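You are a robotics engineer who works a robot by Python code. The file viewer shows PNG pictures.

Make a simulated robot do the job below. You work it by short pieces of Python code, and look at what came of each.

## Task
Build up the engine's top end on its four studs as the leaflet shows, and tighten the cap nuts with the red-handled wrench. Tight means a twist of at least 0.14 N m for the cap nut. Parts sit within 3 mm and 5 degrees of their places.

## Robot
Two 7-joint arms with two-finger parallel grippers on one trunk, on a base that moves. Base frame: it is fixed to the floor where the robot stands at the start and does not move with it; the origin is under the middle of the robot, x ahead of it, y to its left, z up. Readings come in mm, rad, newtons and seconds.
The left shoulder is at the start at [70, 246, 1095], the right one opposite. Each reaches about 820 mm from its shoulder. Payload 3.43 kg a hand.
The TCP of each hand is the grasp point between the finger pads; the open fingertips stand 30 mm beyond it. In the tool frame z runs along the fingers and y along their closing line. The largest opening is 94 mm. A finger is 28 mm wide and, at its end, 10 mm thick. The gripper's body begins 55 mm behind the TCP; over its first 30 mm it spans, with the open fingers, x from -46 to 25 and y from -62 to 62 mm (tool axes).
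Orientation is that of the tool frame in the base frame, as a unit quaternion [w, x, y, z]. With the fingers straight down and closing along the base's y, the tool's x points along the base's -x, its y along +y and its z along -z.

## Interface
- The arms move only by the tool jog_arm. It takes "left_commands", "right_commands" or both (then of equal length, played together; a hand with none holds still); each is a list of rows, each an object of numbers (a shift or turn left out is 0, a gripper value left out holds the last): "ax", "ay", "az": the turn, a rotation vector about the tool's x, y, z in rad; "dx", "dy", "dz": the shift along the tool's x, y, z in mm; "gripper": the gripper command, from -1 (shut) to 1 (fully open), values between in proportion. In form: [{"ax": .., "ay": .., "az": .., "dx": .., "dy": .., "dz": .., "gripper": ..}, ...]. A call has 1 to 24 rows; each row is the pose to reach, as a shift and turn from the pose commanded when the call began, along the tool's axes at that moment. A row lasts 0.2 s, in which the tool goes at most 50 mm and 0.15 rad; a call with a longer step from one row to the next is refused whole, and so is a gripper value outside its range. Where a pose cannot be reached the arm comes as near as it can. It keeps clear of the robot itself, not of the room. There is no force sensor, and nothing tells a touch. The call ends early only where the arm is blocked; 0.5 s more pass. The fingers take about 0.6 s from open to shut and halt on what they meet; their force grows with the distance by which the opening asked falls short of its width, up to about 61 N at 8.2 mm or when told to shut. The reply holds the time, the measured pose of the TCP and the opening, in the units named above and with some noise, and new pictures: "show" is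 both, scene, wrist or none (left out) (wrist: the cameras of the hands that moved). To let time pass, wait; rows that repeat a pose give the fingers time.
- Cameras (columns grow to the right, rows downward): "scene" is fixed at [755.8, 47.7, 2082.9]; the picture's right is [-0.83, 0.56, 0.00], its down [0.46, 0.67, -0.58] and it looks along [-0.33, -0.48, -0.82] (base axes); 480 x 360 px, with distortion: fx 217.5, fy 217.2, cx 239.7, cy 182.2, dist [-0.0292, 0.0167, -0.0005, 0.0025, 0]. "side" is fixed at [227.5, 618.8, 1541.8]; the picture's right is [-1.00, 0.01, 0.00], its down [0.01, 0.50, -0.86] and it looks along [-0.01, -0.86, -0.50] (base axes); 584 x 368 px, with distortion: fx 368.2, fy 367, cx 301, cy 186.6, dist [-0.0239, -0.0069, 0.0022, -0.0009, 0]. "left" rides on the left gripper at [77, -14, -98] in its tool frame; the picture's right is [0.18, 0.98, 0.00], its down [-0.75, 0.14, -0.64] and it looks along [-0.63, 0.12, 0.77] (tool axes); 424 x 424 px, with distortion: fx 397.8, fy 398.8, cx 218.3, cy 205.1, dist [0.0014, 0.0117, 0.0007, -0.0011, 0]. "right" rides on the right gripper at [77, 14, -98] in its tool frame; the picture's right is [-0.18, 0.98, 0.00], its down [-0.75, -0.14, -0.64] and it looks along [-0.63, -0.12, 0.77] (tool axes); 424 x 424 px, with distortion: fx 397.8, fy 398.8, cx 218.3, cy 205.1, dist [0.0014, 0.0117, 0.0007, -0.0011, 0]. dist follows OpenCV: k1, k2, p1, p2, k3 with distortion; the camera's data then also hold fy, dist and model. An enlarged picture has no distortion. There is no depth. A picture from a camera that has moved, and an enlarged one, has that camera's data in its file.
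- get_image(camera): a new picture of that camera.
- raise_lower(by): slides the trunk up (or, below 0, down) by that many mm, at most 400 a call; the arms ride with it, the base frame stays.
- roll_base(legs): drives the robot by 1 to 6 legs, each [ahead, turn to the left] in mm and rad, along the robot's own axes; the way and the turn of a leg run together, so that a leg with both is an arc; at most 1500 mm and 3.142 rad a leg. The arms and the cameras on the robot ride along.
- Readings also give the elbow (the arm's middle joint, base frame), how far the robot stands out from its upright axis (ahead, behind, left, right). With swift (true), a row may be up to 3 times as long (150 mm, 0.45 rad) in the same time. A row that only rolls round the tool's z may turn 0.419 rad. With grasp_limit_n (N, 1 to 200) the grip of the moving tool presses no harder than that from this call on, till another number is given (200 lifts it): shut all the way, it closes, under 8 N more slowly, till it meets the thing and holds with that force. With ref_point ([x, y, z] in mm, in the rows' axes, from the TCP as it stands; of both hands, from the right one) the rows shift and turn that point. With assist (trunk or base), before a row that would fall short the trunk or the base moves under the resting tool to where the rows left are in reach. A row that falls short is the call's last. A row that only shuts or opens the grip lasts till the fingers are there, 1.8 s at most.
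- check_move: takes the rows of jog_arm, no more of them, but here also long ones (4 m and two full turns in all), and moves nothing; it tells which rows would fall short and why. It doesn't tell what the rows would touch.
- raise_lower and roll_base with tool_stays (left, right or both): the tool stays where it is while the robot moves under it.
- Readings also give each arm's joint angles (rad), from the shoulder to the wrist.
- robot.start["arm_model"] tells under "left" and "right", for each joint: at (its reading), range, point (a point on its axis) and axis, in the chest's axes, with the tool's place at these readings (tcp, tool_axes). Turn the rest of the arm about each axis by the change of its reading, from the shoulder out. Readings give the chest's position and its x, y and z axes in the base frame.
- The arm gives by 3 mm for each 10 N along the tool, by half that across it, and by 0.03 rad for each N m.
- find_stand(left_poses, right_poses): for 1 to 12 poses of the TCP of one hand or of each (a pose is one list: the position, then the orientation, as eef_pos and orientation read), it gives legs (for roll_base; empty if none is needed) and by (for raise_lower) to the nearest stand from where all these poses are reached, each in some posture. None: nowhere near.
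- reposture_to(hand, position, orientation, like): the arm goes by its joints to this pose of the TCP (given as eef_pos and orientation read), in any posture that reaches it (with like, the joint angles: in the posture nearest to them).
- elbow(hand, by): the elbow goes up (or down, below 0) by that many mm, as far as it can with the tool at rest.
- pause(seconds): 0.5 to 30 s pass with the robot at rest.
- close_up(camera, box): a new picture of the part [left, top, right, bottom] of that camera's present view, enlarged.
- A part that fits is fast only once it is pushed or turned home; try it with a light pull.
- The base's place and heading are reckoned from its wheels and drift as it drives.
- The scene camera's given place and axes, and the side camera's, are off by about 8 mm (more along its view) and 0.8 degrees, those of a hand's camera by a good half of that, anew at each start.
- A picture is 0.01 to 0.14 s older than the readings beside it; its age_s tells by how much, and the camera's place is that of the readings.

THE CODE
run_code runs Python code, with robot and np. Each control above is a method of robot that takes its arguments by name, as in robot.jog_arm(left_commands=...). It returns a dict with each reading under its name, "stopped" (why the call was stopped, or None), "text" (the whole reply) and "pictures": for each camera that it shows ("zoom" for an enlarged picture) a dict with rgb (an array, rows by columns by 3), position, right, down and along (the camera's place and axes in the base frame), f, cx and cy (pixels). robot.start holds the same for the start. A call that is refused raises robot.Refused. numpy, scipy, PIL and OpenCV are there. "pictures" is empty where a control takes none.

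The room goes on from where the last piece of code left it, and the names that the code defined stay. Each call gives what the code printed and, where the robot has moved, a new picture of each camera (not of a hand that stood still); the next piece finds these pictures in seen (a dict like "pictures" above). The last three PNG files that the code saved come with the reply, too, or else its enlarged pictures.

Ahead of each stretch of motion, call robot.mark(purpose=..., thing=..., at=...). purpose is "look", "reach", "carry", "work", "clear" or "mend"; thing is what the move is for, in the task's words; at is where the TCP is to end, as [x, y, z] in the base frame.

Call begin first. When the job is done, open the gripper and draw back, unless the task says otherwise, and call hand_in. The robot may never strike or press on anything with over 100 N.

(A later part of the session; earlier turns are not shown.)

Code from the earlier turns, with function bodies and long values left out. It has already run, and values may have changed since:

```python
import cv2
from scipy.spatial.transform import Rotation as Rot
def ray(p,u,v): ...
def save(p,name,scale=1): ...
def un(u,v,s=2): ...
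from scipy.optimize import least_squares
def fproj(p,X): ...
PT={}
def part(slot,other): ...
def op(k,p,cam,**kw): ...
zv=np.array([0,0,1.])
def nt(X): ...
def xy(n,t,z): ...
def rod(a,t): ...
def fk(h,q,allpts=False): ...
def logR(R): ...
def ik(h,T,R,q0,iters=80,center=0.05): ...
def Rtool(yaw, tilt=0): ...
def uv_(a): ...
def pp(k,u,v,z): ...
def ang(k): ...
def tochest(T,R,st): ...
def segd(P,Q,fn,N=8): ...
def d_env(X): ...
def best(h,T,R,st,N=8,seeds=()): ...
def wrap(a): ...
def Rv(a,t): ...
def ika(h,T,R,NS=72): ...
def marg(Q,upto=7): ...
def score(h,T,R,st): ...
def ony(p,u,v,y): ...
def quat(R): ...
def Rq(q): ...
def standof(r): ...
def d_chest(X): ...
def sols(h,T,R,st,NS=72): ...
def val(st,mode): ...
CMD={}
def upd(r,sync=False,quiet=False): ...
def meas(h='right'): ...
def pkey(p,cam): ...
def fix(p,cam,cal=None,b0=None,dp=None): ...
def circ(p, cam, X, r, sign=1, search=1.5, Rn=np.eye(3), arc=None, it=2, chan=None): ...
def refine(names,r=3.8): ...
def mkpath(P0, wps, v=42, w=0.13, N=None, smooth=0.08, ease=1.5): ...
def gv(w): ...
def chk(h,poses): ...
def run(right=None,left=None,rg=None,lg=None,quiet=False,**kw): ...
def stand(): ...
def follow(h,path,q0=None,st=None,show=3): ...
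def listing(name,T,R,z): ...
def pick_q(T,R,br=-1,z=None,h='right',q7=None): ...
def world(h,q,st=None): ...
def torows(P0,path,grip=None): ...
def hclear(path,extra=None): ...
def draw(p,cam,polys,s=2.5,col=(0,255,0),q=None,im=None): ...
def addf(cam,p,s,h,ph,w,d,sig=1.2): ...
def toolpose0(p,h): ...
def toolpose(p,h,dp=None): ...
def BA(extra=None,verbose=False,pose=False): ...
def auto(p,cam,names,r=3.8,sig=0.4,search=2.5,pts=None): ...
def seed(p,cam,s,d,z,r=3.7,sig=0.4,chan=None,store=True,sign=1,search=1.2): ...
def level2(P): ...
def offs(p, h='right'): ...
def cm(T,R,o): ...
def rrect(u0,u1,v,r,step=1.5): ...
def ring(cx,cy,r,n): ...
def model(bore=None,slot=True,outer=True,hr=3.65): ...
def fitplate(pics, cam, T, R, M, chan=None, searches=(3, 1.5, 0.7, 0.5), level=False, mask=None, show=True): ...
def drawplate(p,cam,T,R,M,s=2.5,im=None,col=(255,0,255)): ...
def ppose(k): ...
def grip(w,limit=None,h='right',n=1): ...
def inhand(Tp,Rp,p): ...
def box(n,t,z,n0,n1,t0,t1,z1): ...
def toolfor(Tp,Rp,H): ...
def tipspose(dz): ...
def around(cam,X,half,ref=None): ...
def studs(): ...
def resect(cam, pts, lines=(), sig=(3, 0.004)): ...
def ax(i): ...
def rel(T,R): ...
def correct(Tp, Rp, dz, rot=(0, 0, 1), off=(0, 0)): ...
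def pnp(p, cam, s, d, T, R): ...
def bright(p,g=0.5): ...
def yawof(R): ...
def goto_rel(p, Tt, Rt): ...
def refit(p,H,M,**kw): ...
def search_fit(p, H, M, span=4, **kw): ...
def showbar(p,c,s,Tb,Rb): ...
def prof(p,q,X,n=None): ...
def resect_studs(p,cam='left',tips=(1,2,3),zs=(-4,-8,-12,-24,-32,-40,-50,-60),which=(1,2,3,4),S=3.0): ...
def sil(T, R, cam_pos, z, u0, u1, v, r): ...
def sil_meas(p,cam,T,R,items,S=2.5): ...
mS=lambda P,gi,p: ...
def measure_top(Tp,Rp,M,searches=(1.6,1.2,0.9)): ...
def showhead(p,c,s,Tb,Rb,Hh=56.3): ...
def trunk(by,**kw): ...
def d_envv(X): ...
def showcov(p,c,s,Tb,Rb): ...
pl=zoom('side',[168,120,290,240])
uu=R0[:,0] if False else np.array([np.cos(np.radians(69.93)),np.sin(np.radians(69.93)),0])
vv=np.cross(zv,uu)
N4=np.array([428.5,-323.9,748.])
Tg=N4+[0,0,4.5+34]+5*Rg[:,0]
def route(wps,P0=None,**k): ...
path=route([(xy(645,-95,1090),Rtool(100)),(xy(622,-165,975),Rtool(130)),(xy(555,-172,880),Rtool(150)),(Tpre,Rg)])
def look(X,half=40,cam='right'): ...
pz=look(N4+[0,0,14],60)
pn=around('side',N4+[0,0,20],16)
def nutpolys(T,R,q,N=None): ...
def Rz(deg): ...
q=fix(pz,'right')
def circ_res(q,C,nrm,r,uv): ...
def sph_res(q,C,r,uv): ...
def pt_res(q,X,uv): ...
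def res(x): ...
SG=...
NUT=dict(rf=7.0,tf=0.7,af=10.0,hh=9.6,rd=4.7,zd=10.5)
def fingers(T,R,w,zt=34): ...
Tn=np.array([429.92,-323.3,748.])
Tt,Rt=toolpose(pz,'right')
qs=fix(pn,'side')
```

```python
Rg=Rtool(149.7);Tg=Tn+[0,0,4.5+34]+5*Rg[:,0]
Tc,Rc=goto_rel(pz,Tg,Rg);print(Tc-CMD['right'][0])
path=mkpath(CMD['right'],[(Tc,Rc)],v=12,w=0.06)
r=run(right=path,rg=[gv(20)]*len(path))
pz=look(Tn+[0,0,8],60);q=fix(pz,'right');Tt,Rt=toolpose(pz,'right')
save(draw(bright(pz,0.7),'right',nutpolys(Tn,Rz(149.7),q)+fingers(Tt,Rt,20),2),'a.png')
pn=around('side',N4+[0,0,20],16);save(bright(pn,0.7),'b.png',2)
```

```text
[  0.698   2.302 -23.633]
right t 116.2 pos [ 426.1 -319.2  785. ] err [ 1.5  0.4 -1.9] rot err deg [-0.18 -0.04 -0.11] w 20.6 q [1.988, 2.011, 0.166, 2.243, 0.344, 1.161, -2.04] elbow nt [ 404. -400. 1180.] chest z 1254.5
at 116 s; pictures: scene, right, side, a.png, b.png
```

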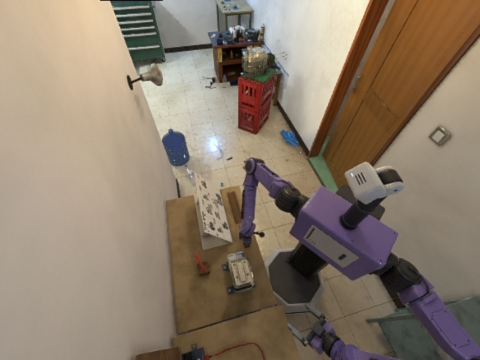

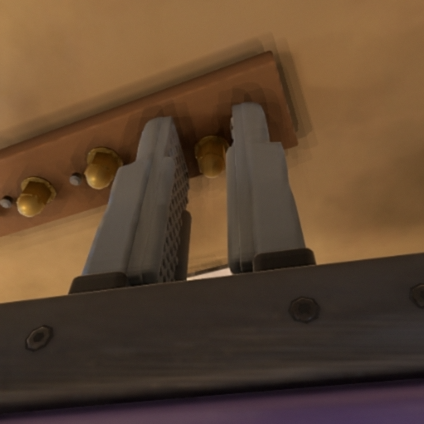

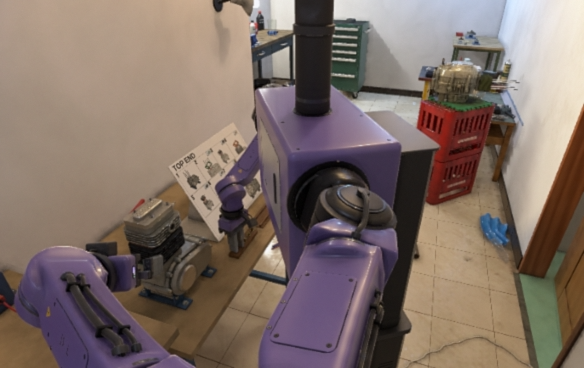

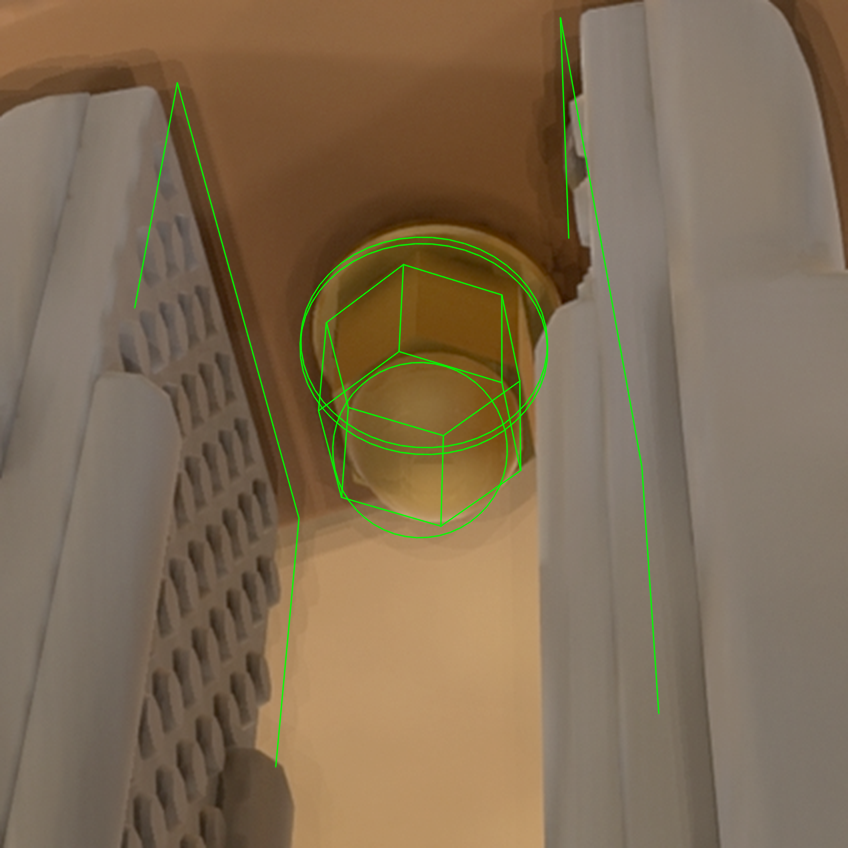

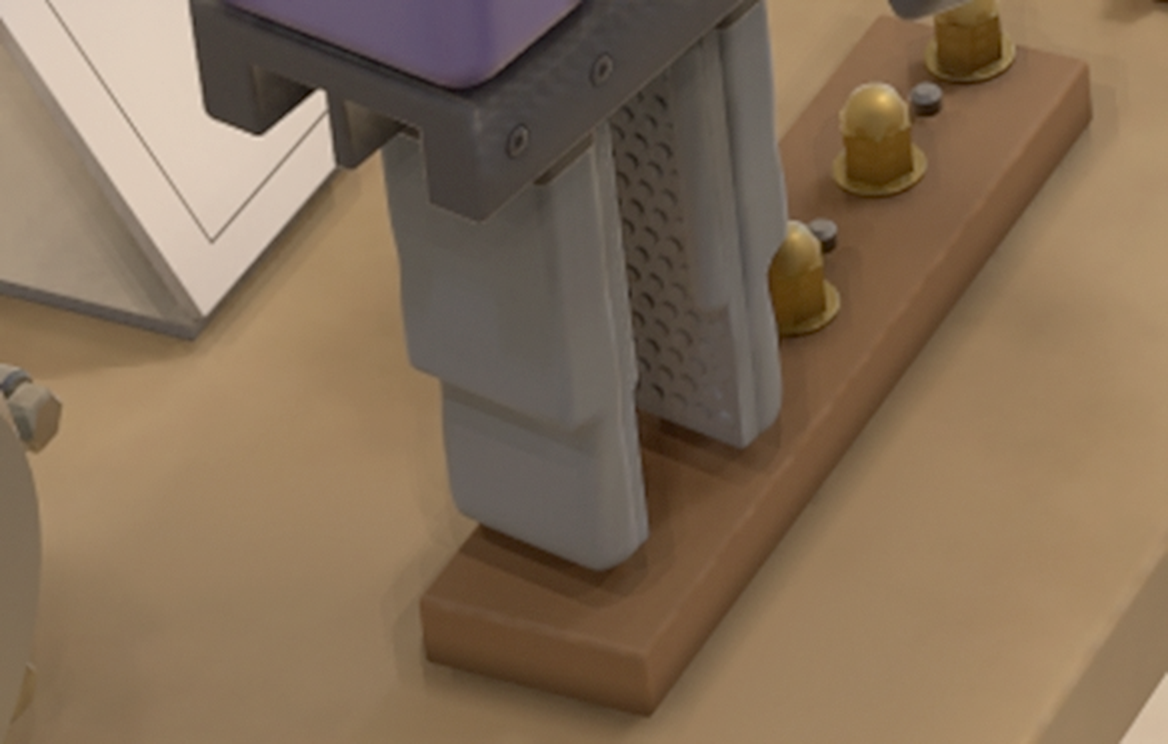

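```python
T,R=CMD['right']
r=run(right=[(T+[0,0,0.8],R)],rg=[-1],grasp_limit_n=20)
if r['right_width']>11.5: r=grip(None)
pz=look(Tn+[0,0,8],60);q=fix(pz,'right');Tt,Rt=toolpose(pz,'right');print(Tt)
save(draw(bright(pz,0.6),'right',nutpolys(Tn,Rz(149.7),q),2),'a.png')
pn=around('side',N4+[0,0,20],16);save(bright(pn,0.7),'b.png',2)
```

```text
right t 117.4 pos [ 426.  -319.5  786.8] err [ 1.4  0.1 -0.9] rot err deg [-0.18 -0.04 -0.14] w 9.4 q [1.983, 2.009, 0.173, 2.246, 0.346, 1.162, -2.04] elbow nt [ 406. -399. 1180.] chest z 1254.5
[ 426.173 -319.798  787.823]
at 117 s; pictures: scene, right, side, a.png, b.png
```

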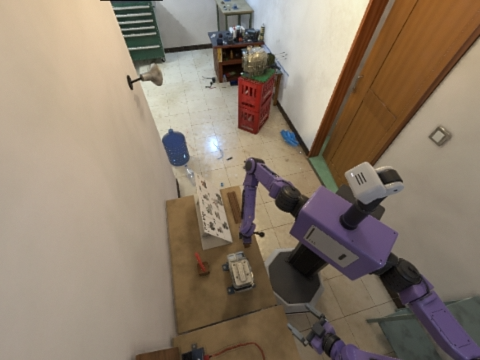

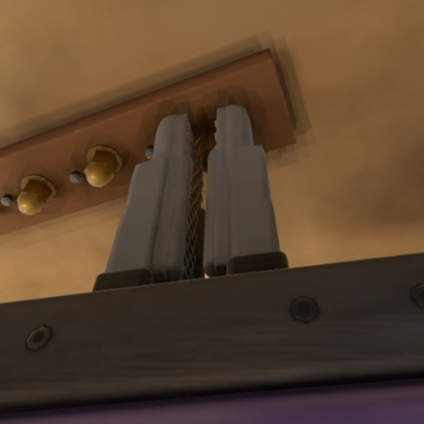

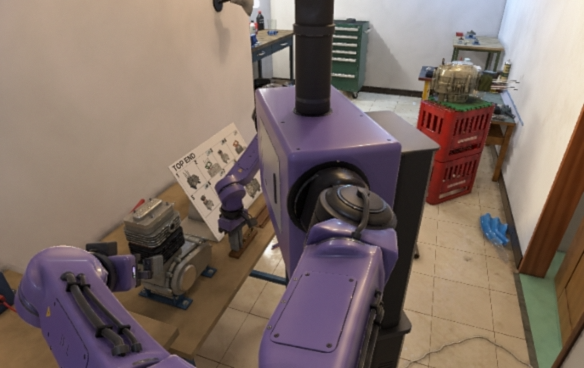

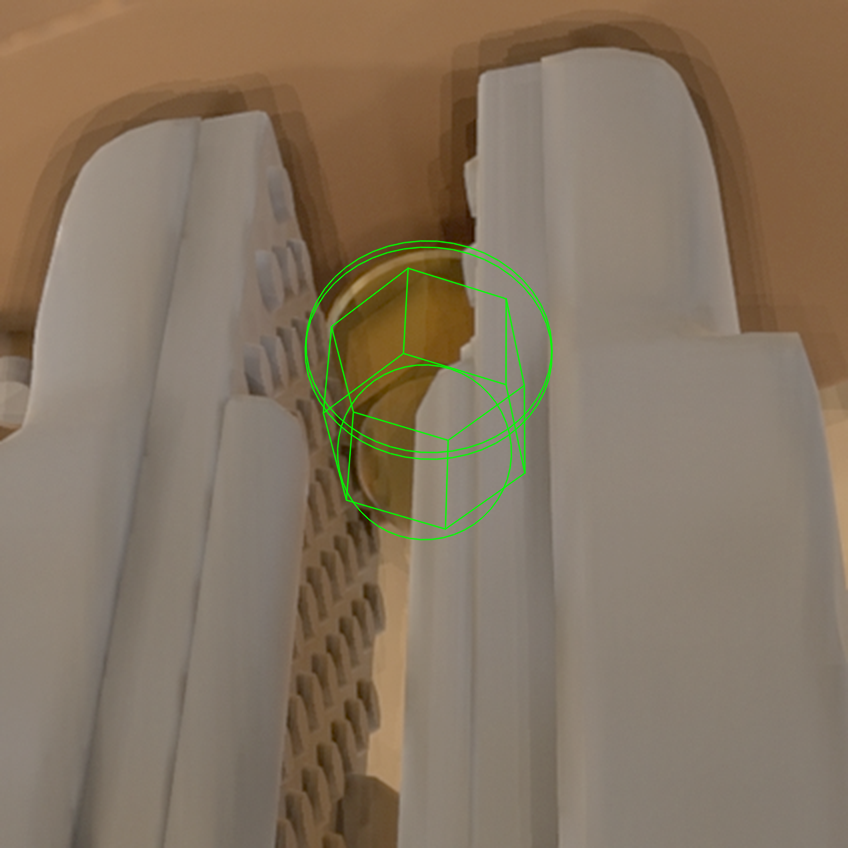

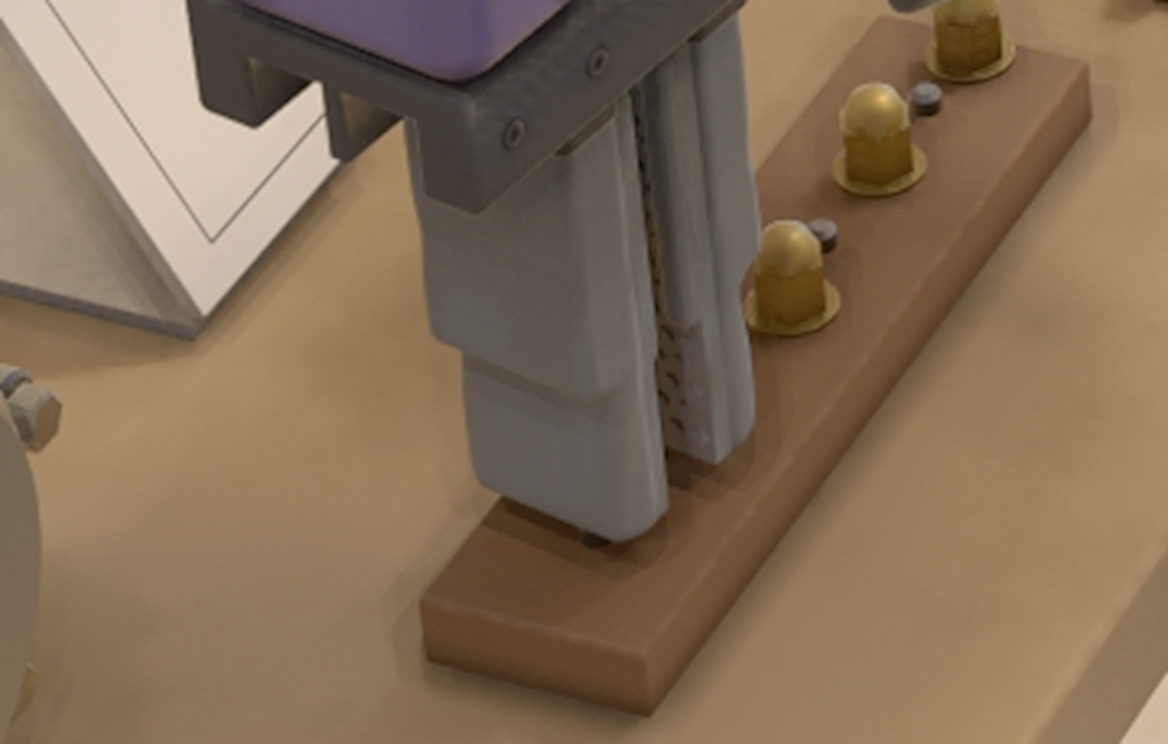

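```python
pz1=pz
def tool_for_nut(X,yaw,H):
    R=Rtool(yaw);return X-R@H,R
Hn=np.array([-5.,0,39.3])
Th,Rh=tool_for_nut(PT['t1']+[0,0,11],159.9,Hn);print(Th,nt(Th))
T,R=CMD['right']
path=route([(T+[0,0,35],R),(xy(555,-172,885),Rtool(150)),(xy(620,-165,975),Rtool(150)),(xy(632,-110,1085),Rtool(153)),(xy(600,10,1120),Rtool(158)),(Th+[0,0,22],Rh),(Th,Rh)])
```

```text
[ 571.46  -112.386 1081.514] [ 575.435   89.843 1081.514]
16 [ 2. 16. 18. 21. 24. 49. 55. 42. 21. 23. 36. 46. 48. 41. 24. 16.]
0 [ 1.91  2.03  0.27  2.29  0.36  1.19 -2.08] m 0.23 c 84 dq 0.10 elbow [ 398. -404. 1187.]
2 [ 1.75  2.14  0.65  2.4   0.51  1.38 -2.33] m 0.12 c 93 dq 0.18 elbow [ 368. -412. 1206.]
4 [ 1.75  2.13  0.94  2.4   0.68  1.58 -2.49] m 0.11 c 118 dq 0.14 elbow [ 377. -412. 1214.]
6 [ 1.81  2.04  1.15  2.38  0.77  1.82 -2.6 ] m 0.13 c 153 dq 0.13 elbow [ 405. -408. 1217.]
8 [ 1.88  1.89  1.31  2.39  0.84  2.04 -2.61] m 0.13 c 187 dq 0.11 elbow [ 447. -396. 1228.]
10 [ 1.83  1.65  1.45  2.39  0.96  2.07 -2.44] m 0.13 c 162 dq 0.14 elbow [ 507. -365. 1253.]
12 [ 1.8   1.36  1.5   2.34  1.04  2.03 -2.21] m 0.17 c 153 dq 0.15 elbow [ 567. -308. 1274.]
14 [ 1.72  1.13  1.5   2.28  1.04  1.92 -2.02] m 0.24 c 165 dq 0.09 elbow [ 603. -251. 1275.]
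15 [ 1.72  1.1   1.48  2.27  1.04  1.89 -2.  ] m 0.24 c 166 dq 0.03 elbow [ 606. -245. 1275.]
every row is in reach
at 117 s; pictures: scene, side
```

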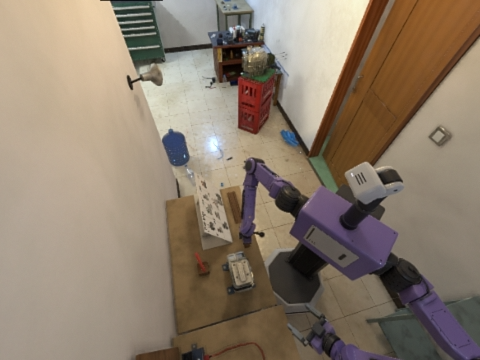

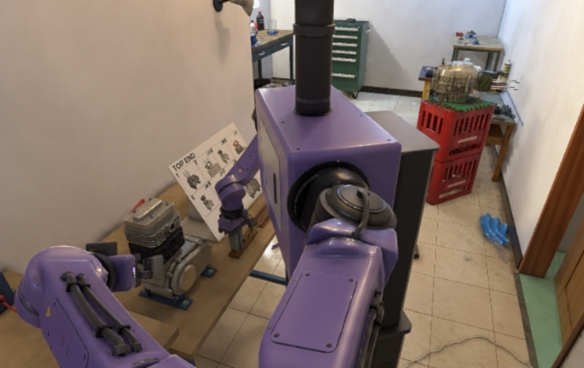

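```python
robot.mark(purpose='carry',thing='first cap nut',at=[float(x) for x in Th-[0,0,15]])
r=run(right=path)
def views(i,hl=45,hs=13,hr=70):
    global pl,pz,pn
    X=PT['t%d'%i]
    pl=around('left',X+[0,0,6],hl);pz=around('right',X+[0,0,6],hr);pn=around('side',X+[0,0,10],hs)
    save(bright(pl,0.7),'a.png',2);save(bright(pz,0.6),'b.png',2);save(bright(pn,0.7),'c.png',1.5)
views(1)
```

```text
right t 121.1 pos [ 571.1 -111.7 1083. ] err [-0.4  0.7  1.5] rot err deg [-0.17  0.38 -0.18] w 9.4 q [1.789, 1.089, 1.4, 2.262, 1.08, 1.85, -1.976] elbow nt [ 607. -240. 1285.] chest z 1256.0
at 121 s; pictures: scene, right, side, a.png, b.png, c.png
```

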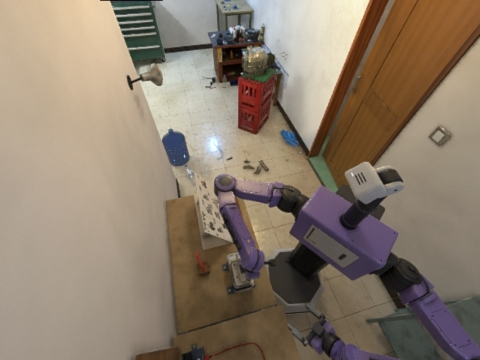

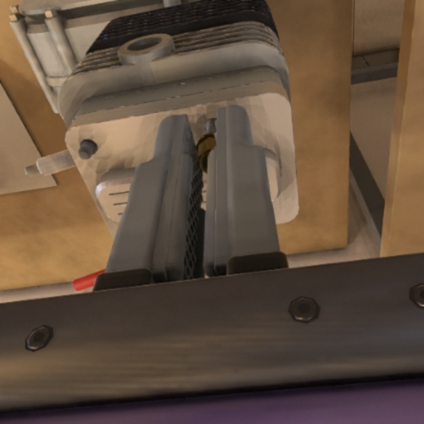

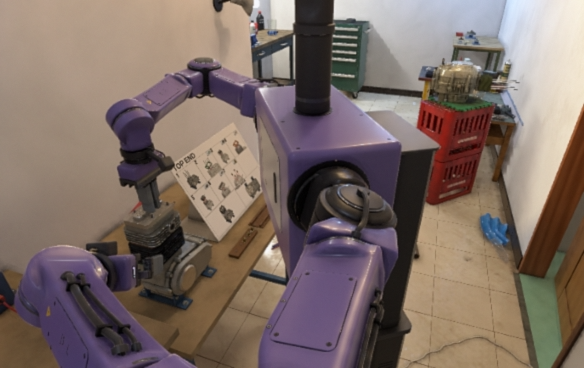

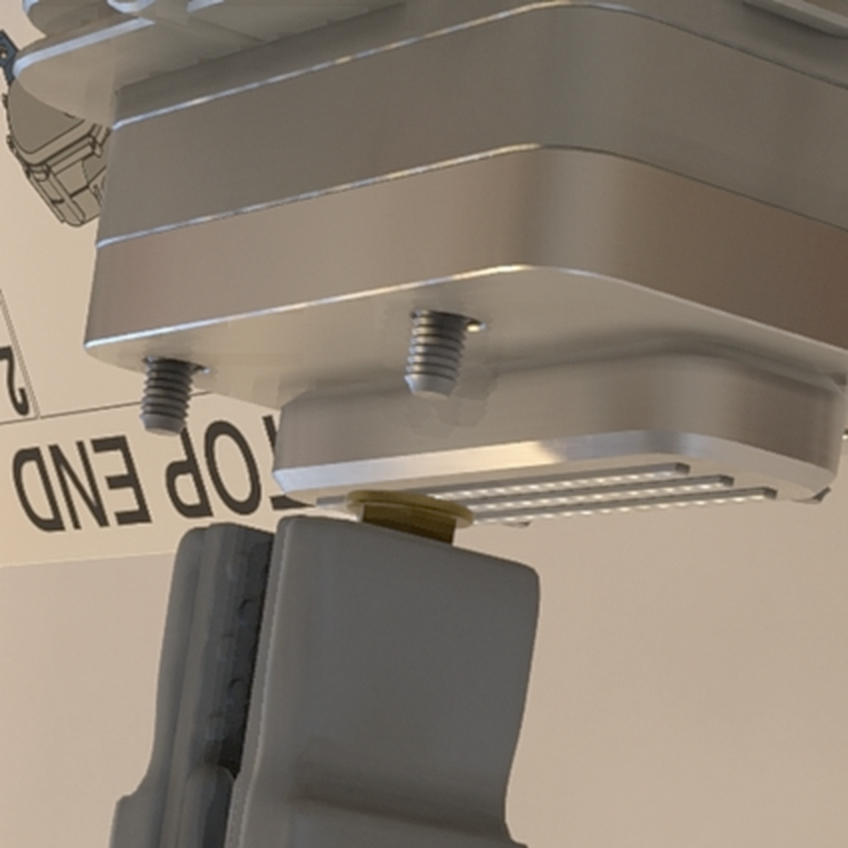

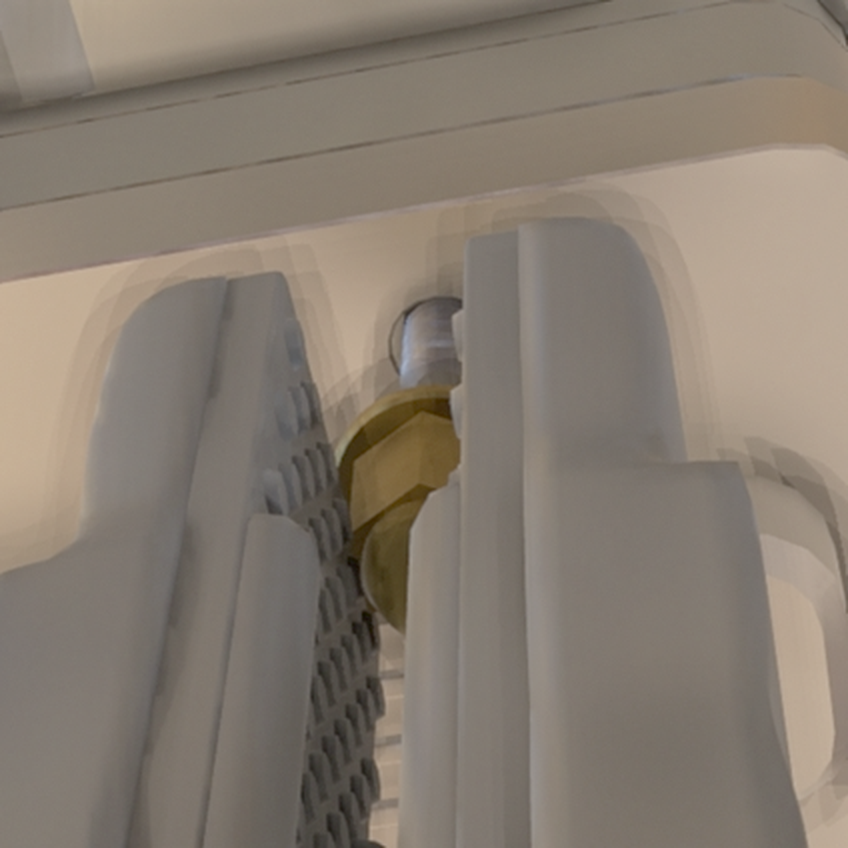

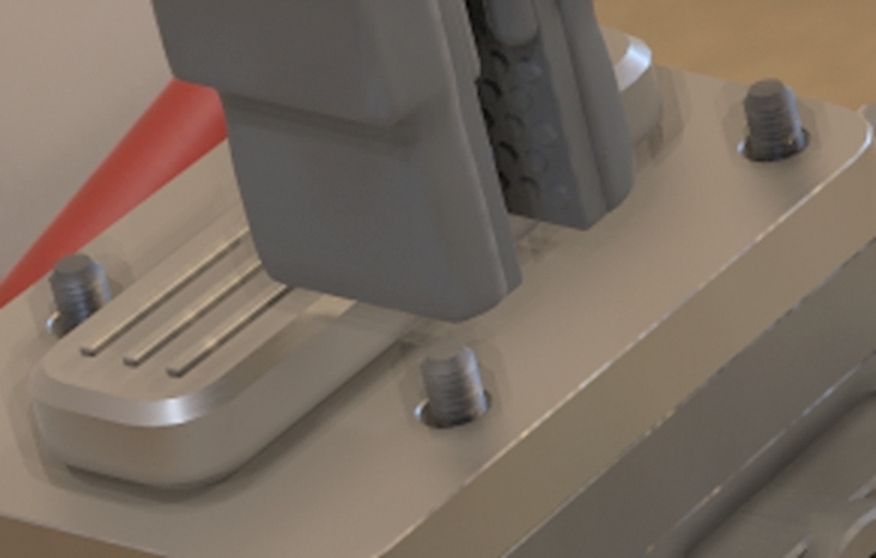

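```python
def studpolys(i,z0=1023.5):
    t=PT['t%d'%i];a=np.linspace(0,2*np.pi,37);c=np.c_[np.cos(a),np.sin(a),0*a]
    return [t+2.0*c,t+[0,0,-1]+3*c,np.r_[t[:2],z0]+3*c]
def tile(ims,cols=2):
    h=max(i.shape[0] for i in ims);w=max(i.shape[1] for i in ims);rows=(len(ims)+cols-1)//cols;o=np.zeros((h*rows,w*cols,3),np.uint8)
    for k,i in enumerate(ims): o[k//cols*h:k//cols*h+i.shape[0],k%cols*w:k%cols*w+i.shape[1]]=i
    return o
resect('left',[(pl,PT['t1'],*un(428,394.5),0.5),(pl,PT['t3'],*un(162,431),0.5)],[(pl,*ax(1),*un(438,325),0.5),(pl,*ax(3),*un(170,368),0.5)],sig=(1.5,0.002))
ql=fix(pl,'left')
pz3=around('right',PT['t3'],32);pzn=around('right',PT['t1']+[0,0,8],32)
S=sum([studpolys(i) for i in (1,2,3,4)],[])
Tt,Rt=toolpose(pzn,'right');Xn=Tt+Rt@Hn;print(Xn-PT['t1'])
NP=lambda q:nutpolys(Xn,Rz(yawof(Rt)),q)
save(draw(bright(pl,0.7),'left',S+NP(ql),2),'a.png')
save(tile([draw(bright(pz3,0.6),'right',S,2),draw(bright(pzn,0.6),'right',S+NP(fix(pzn,'right')),2)]),'b.png')
save(tile([draw(bright(pz3,0.6),'right',[],2),draw(bright(pzn,0.6),'right',[],2)]),'c.png')
```

```text
resect left [-0.29  4.33 -2.08] [ 0.03  0.02 -0.11] res [ 0.2 -0.3 -1.5  0.2 -0.8  0.1]
[ 0.262  1.13  13.437]
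at 121 s; pictures: a.png, b.png, c.png
```

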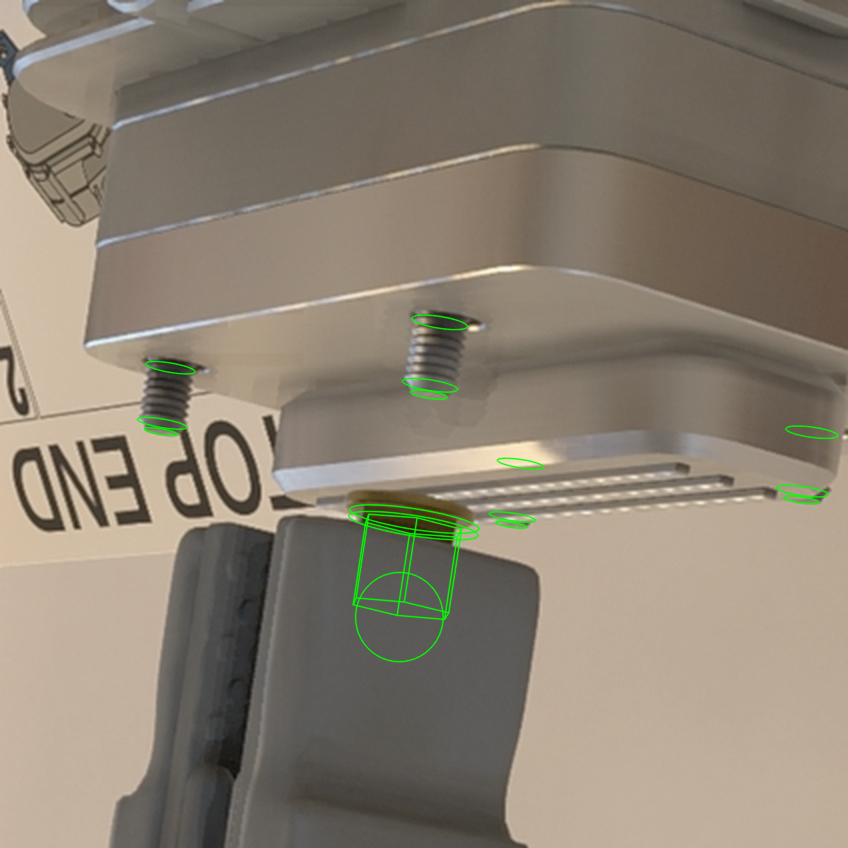

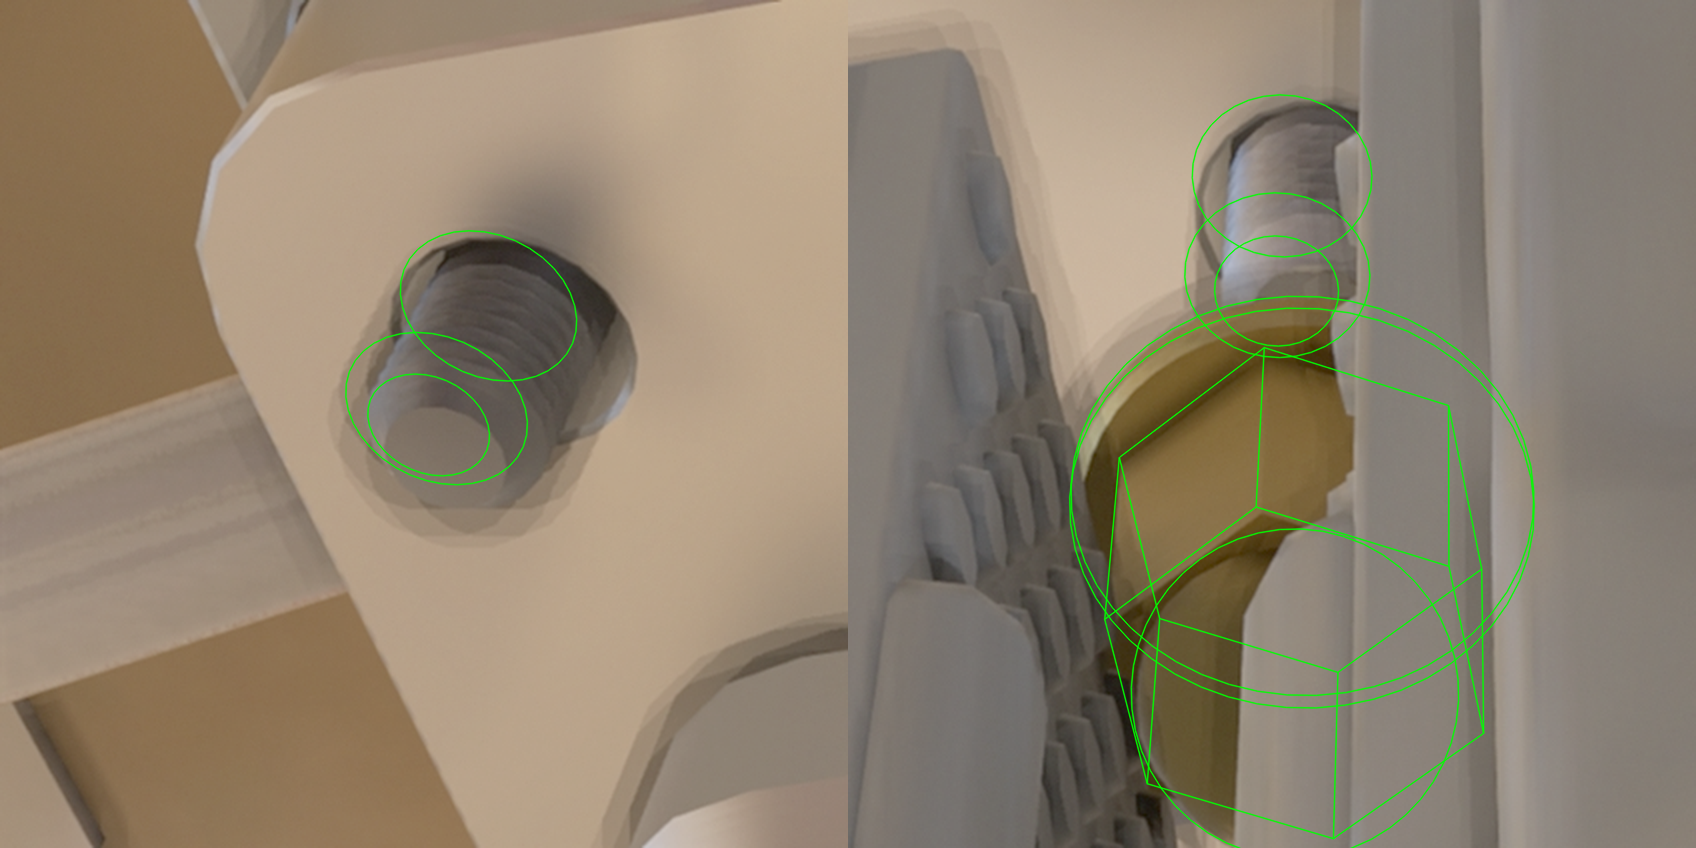

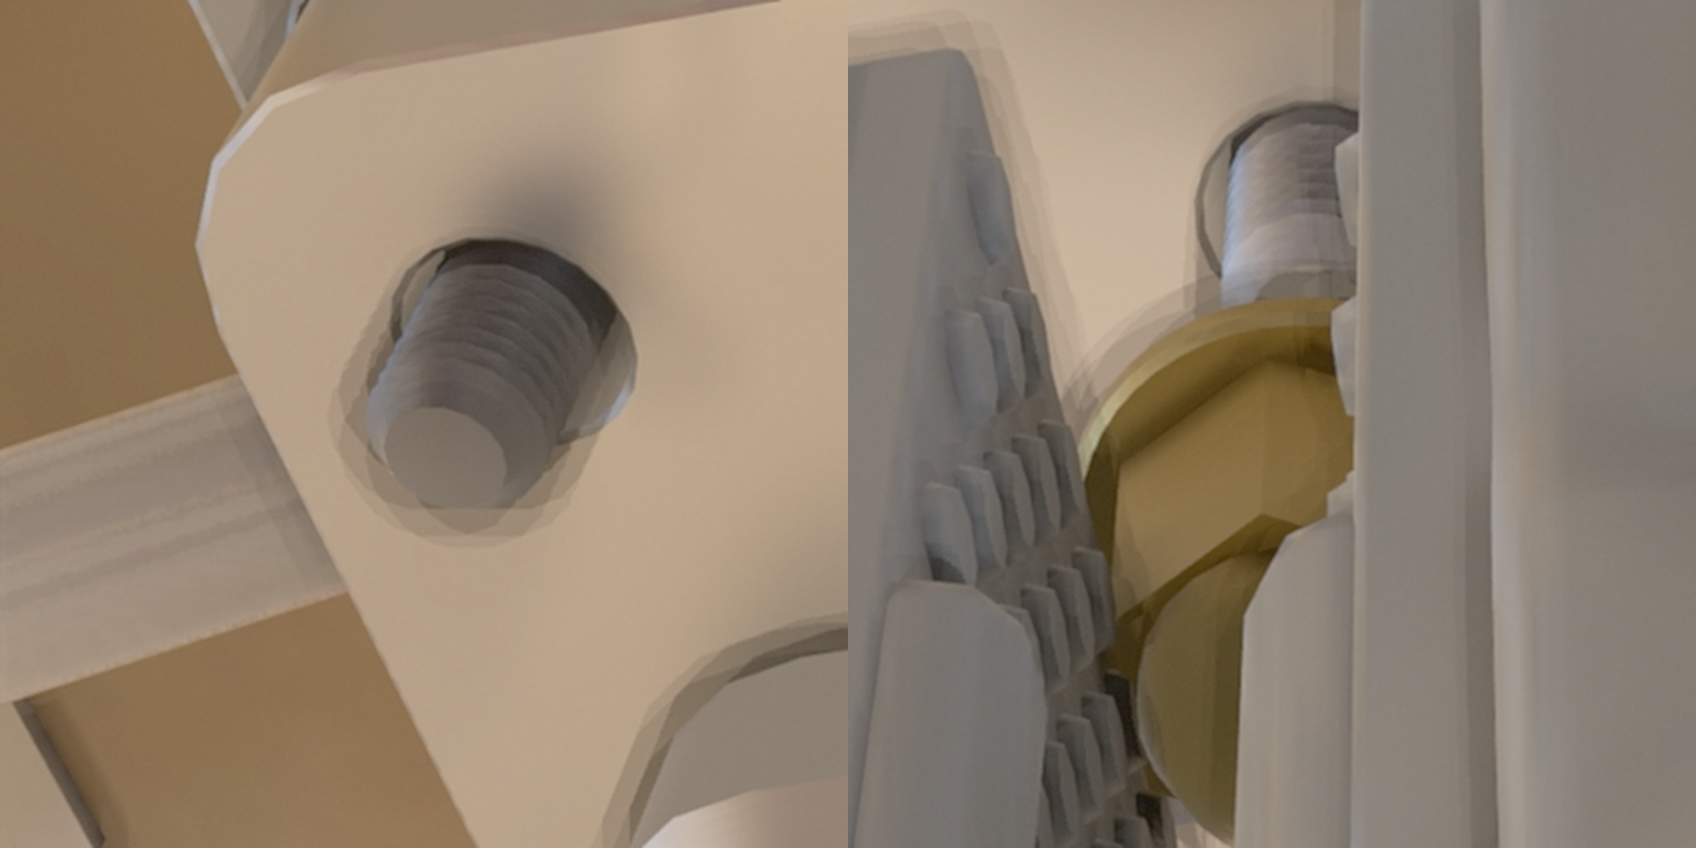

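```python
def toolcam(p,h='right'):
    q=fix(p,h,dp=np.zeros(6));T,R=toolpose(p,h,dp=np.zeros(6));q=dict(q)
    q['position']=R.T@(q['position']-T)
    for k in('right','down','along'): q[k]=R.T@q[k]
    return q
def place(qt,T,R):
    q=dict(qt);q['position']=T+R@qt['position']
    for k in('right','down','along'): q[k]=R@qt[k]
    return q
def cyl_res(q,C,a,r,uv):
    o,d=ray(q,*uv);n=np.cross(d,a);n/=np.linalg.norm(n);return abs((C-o)@n)-r
FL=np.diag([1.,-1,-1])
def nutR(a): return cv2.Rodrigues(np.array(a,float))[0]@FL
def nut_res(q,T,R,obs):
    rc=NUT['af']/np.sqrt(3);r=[]
    for kind,uv in obs:
        if kind[0]=='c':
            a=np.radians(60*kind[1]);r+=pt_res(q,T+R@[rc*np.cos(a),rc*np.sin(a),NUT['hh'] if kind[2] else NUT['tf']],uv)
        elif kind=='fb': r.append(circ_res(q,T,R[:,2],NUT['rf'],uv))
        elif kind=='ft': r.append(circ_res(q,T+NUT['tf']*R[:,2],R[:,2],NUT['rf'],uv))
        elif kind=='d': r.append(sph_res(q,T+NUT['zd']*R[:,2],NUT['rd'],uv))
        elif kind=='fm': r+=pt_res(q,T+NUT['tf']/2*R[:,2],uv)
    return r
U=lambda u,v:un(u-848,v)
obsR=[(('c',0,1),U(1263,515)),(('c',0,0),U(1268,362)),(('c',1,0),U(1120,463)),(('c',1,1),U(1113,618))]+[('fb',U(*x)) for x in[(1300,298),(1200,318),(1100,412)]]+[('d',U(*x)) for x in[(1138,690),(1160,775),(1200,822),(1235,842)]]
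qn,q3=toolcam(pzn),toolcam(pz3)
Ts=[toolpose(p,'right') for p in (pz,pzn,pz3)];Tm=np.mean([t[0] for t in Ts],0);Rm=Rot.from_matrix([t[1] for t in Ts]).mean().as_matrix();print([t[0].round(1) for t in Ts])
def res(x):
    T=Tm+x[:3];R=cv2.Rodrigues(x[3:6])[0]@Rm;H=x[6:9];Rn=nutR(x[9:12])
    r=list(np.array(nut_res(qn,H,Rn,obsR))/0.15)
    r+=list(np.array(pt_res(place(q3,T,R),PT['t3'],un(445,458)))/0.15)
    r+=[cyl_res(place(qn,T,R),PT['t1'],zv,3.0,U(*uv))/0.15 for uv in[(1230,170),(1223,280)]]
    r+=list(np.array(nut_res(ql,T+R@H,R@Rn,[('fm',un(409.5,508))]))/0.15)
    return np.r_[r,x[:3]/1.5,x[3:6]/0.003,H[1]/0.3,x[9]/0.01,x[10]/0.1,x[11]/0.02]
s=least_squares(res,np.r_[np.zeros(6),Hn,0,0,0]);x=s.x;print(x[:3].round(2),np.degrees(x[3:6]).round(2),'H',x[6:9].round(2),np.degrees(x[9:]).round(2));print(s.fun.round(1))
T=Tm+x[:3];R=cv2.Rodrigues(x[3:6])[0]@Rm;Xn=T+R@x[6:9];d=Xn-PT['t1'];print('nut-stud u v z',(d@uu).round(2),(d@vv).round(2),d[2].round(2),'axis',(R@nutR(x[9:]))[:,2].round(3))
save(draw(bright(pl,0.7),'left',S+nutpolys(Xn,R@nutR(x[9:]),ql),2),'a.png')
qq=place(qn,T,R);save(draw(bright(pzn,0.6),'right',S+nutpolys(Xn,R@nutR(x[9:]),qq),2,q=qq),'b.png')
save(draw(bright(pn,0.7),'side',S+fingers(T,R,11.3),1.5),'c.png')
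```

```text
[array([ 571.9, -111.1, 1084. ]), array([ 571.9, -111.1, 1084. ]), array([ 571.9, -111.1, 1084. ])]
[-0.6  -1.08 -1.9 ] [ 0.05  0.01 -0.01] H [-5.07  0.14 38.98] [ 0.34 -0.88 -0.04]
[ 0.3 -1.2 -0.   0.5 -1.8  0.   0.6  0.3  0.4 -0.4  0.8 -0.1  0.6  0.9 -0.3  0.  -0.3 -0.4 -0.8 -0.8  0.1 -0.3 -0.5 -0.5 -0.3 -0.1  0.3 -0.4 -0.7
 -1.3  0.3  0.  -0.1  0.5  0.6 -0.2 -0. ]
nut-stud u v z 0.1 0.28 11.86 axis [-0.009  0.013  1.   ]
at 121 s; pictures: a.png, b.png, c.png
```

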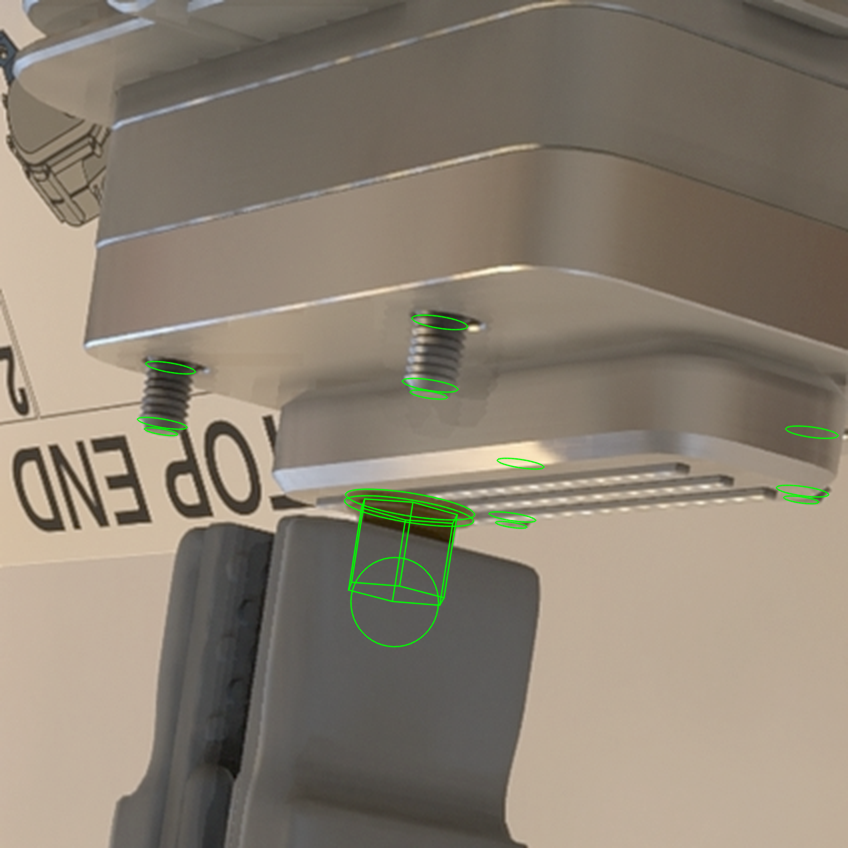

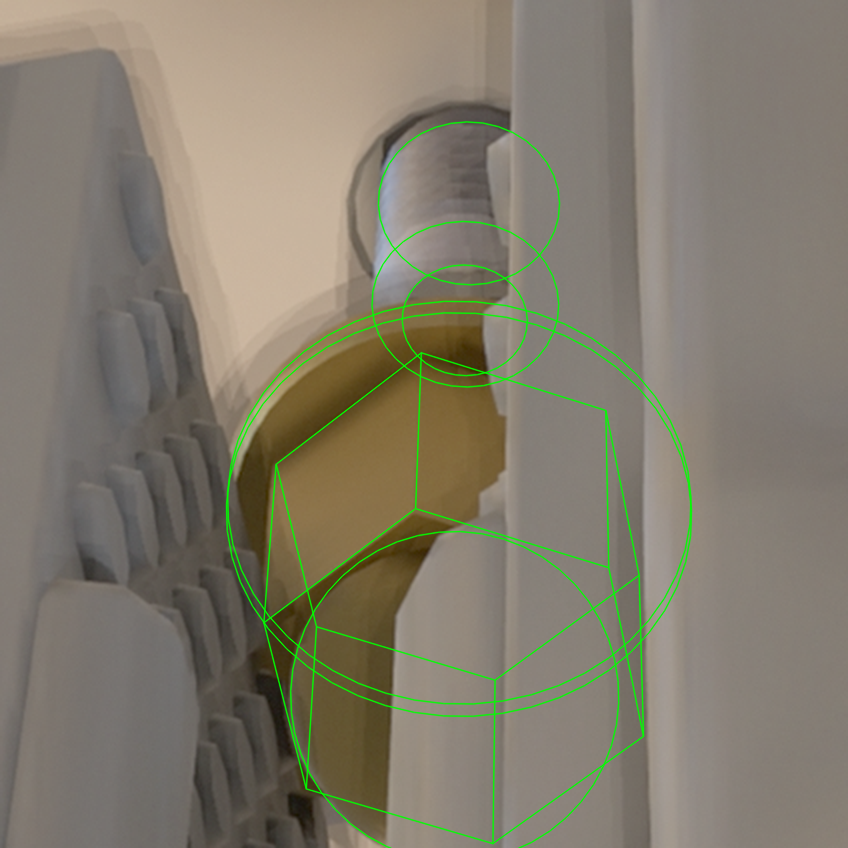

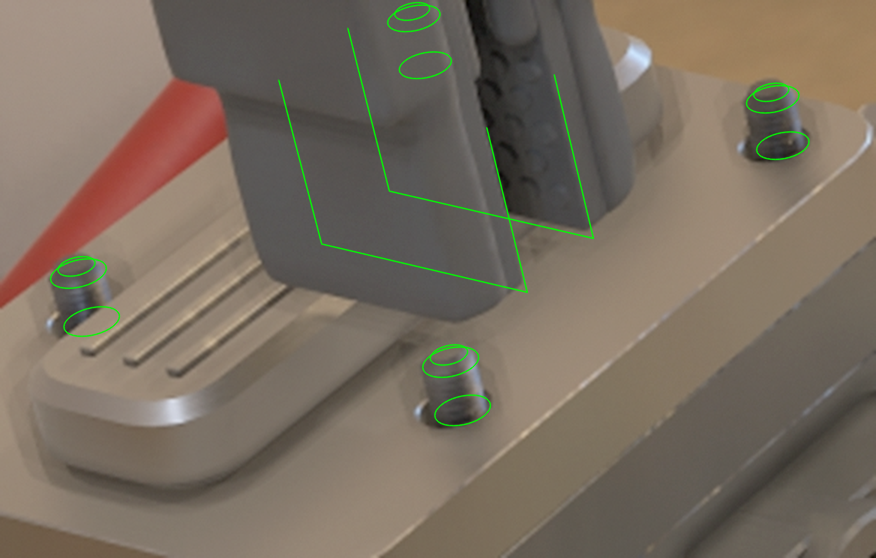

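```python
Hn=x[6:9].copy();Rn_in=nutR(x[9:])
T,R=CMD['right'];Tq=T-0.25*vv-0.1*uu+[0,0,-10.3]
r=run(right=mkpath(CMD['right'],[(Tq,R)],v=6))
def resect_left(pl,t1,t3,b1=None,b3=None):
    resect('left',[(pl,PT[k],*un(*uv),0.5) for k,uv in(('t1',t1),('t3',t3)) if uv],[(pl,*ax(i),*un(*uv),0.5) for i,uv in((1,b1),(3,b3)) if uv],sig=(2.5,0.002))
views(1);pz3=around('right',PT['t3'],32);save(bright(pz3,0.6),'b.png',2)
```

```text
right t 122.5 pos [ 571.8 -111.7 1072.2] err [0.1 0.9 1. ] rot err deg [-0.07  0.25 -0.18] w 9.4 q [1.77, 1.093, 1.386, 2.265, 1.066, 1.822, -1.962] elbow nt [ 604. -243. 1284.] chest z 1256.0
at 123 s; pictures: scene, right, side, a.png, c.png, b.png
```

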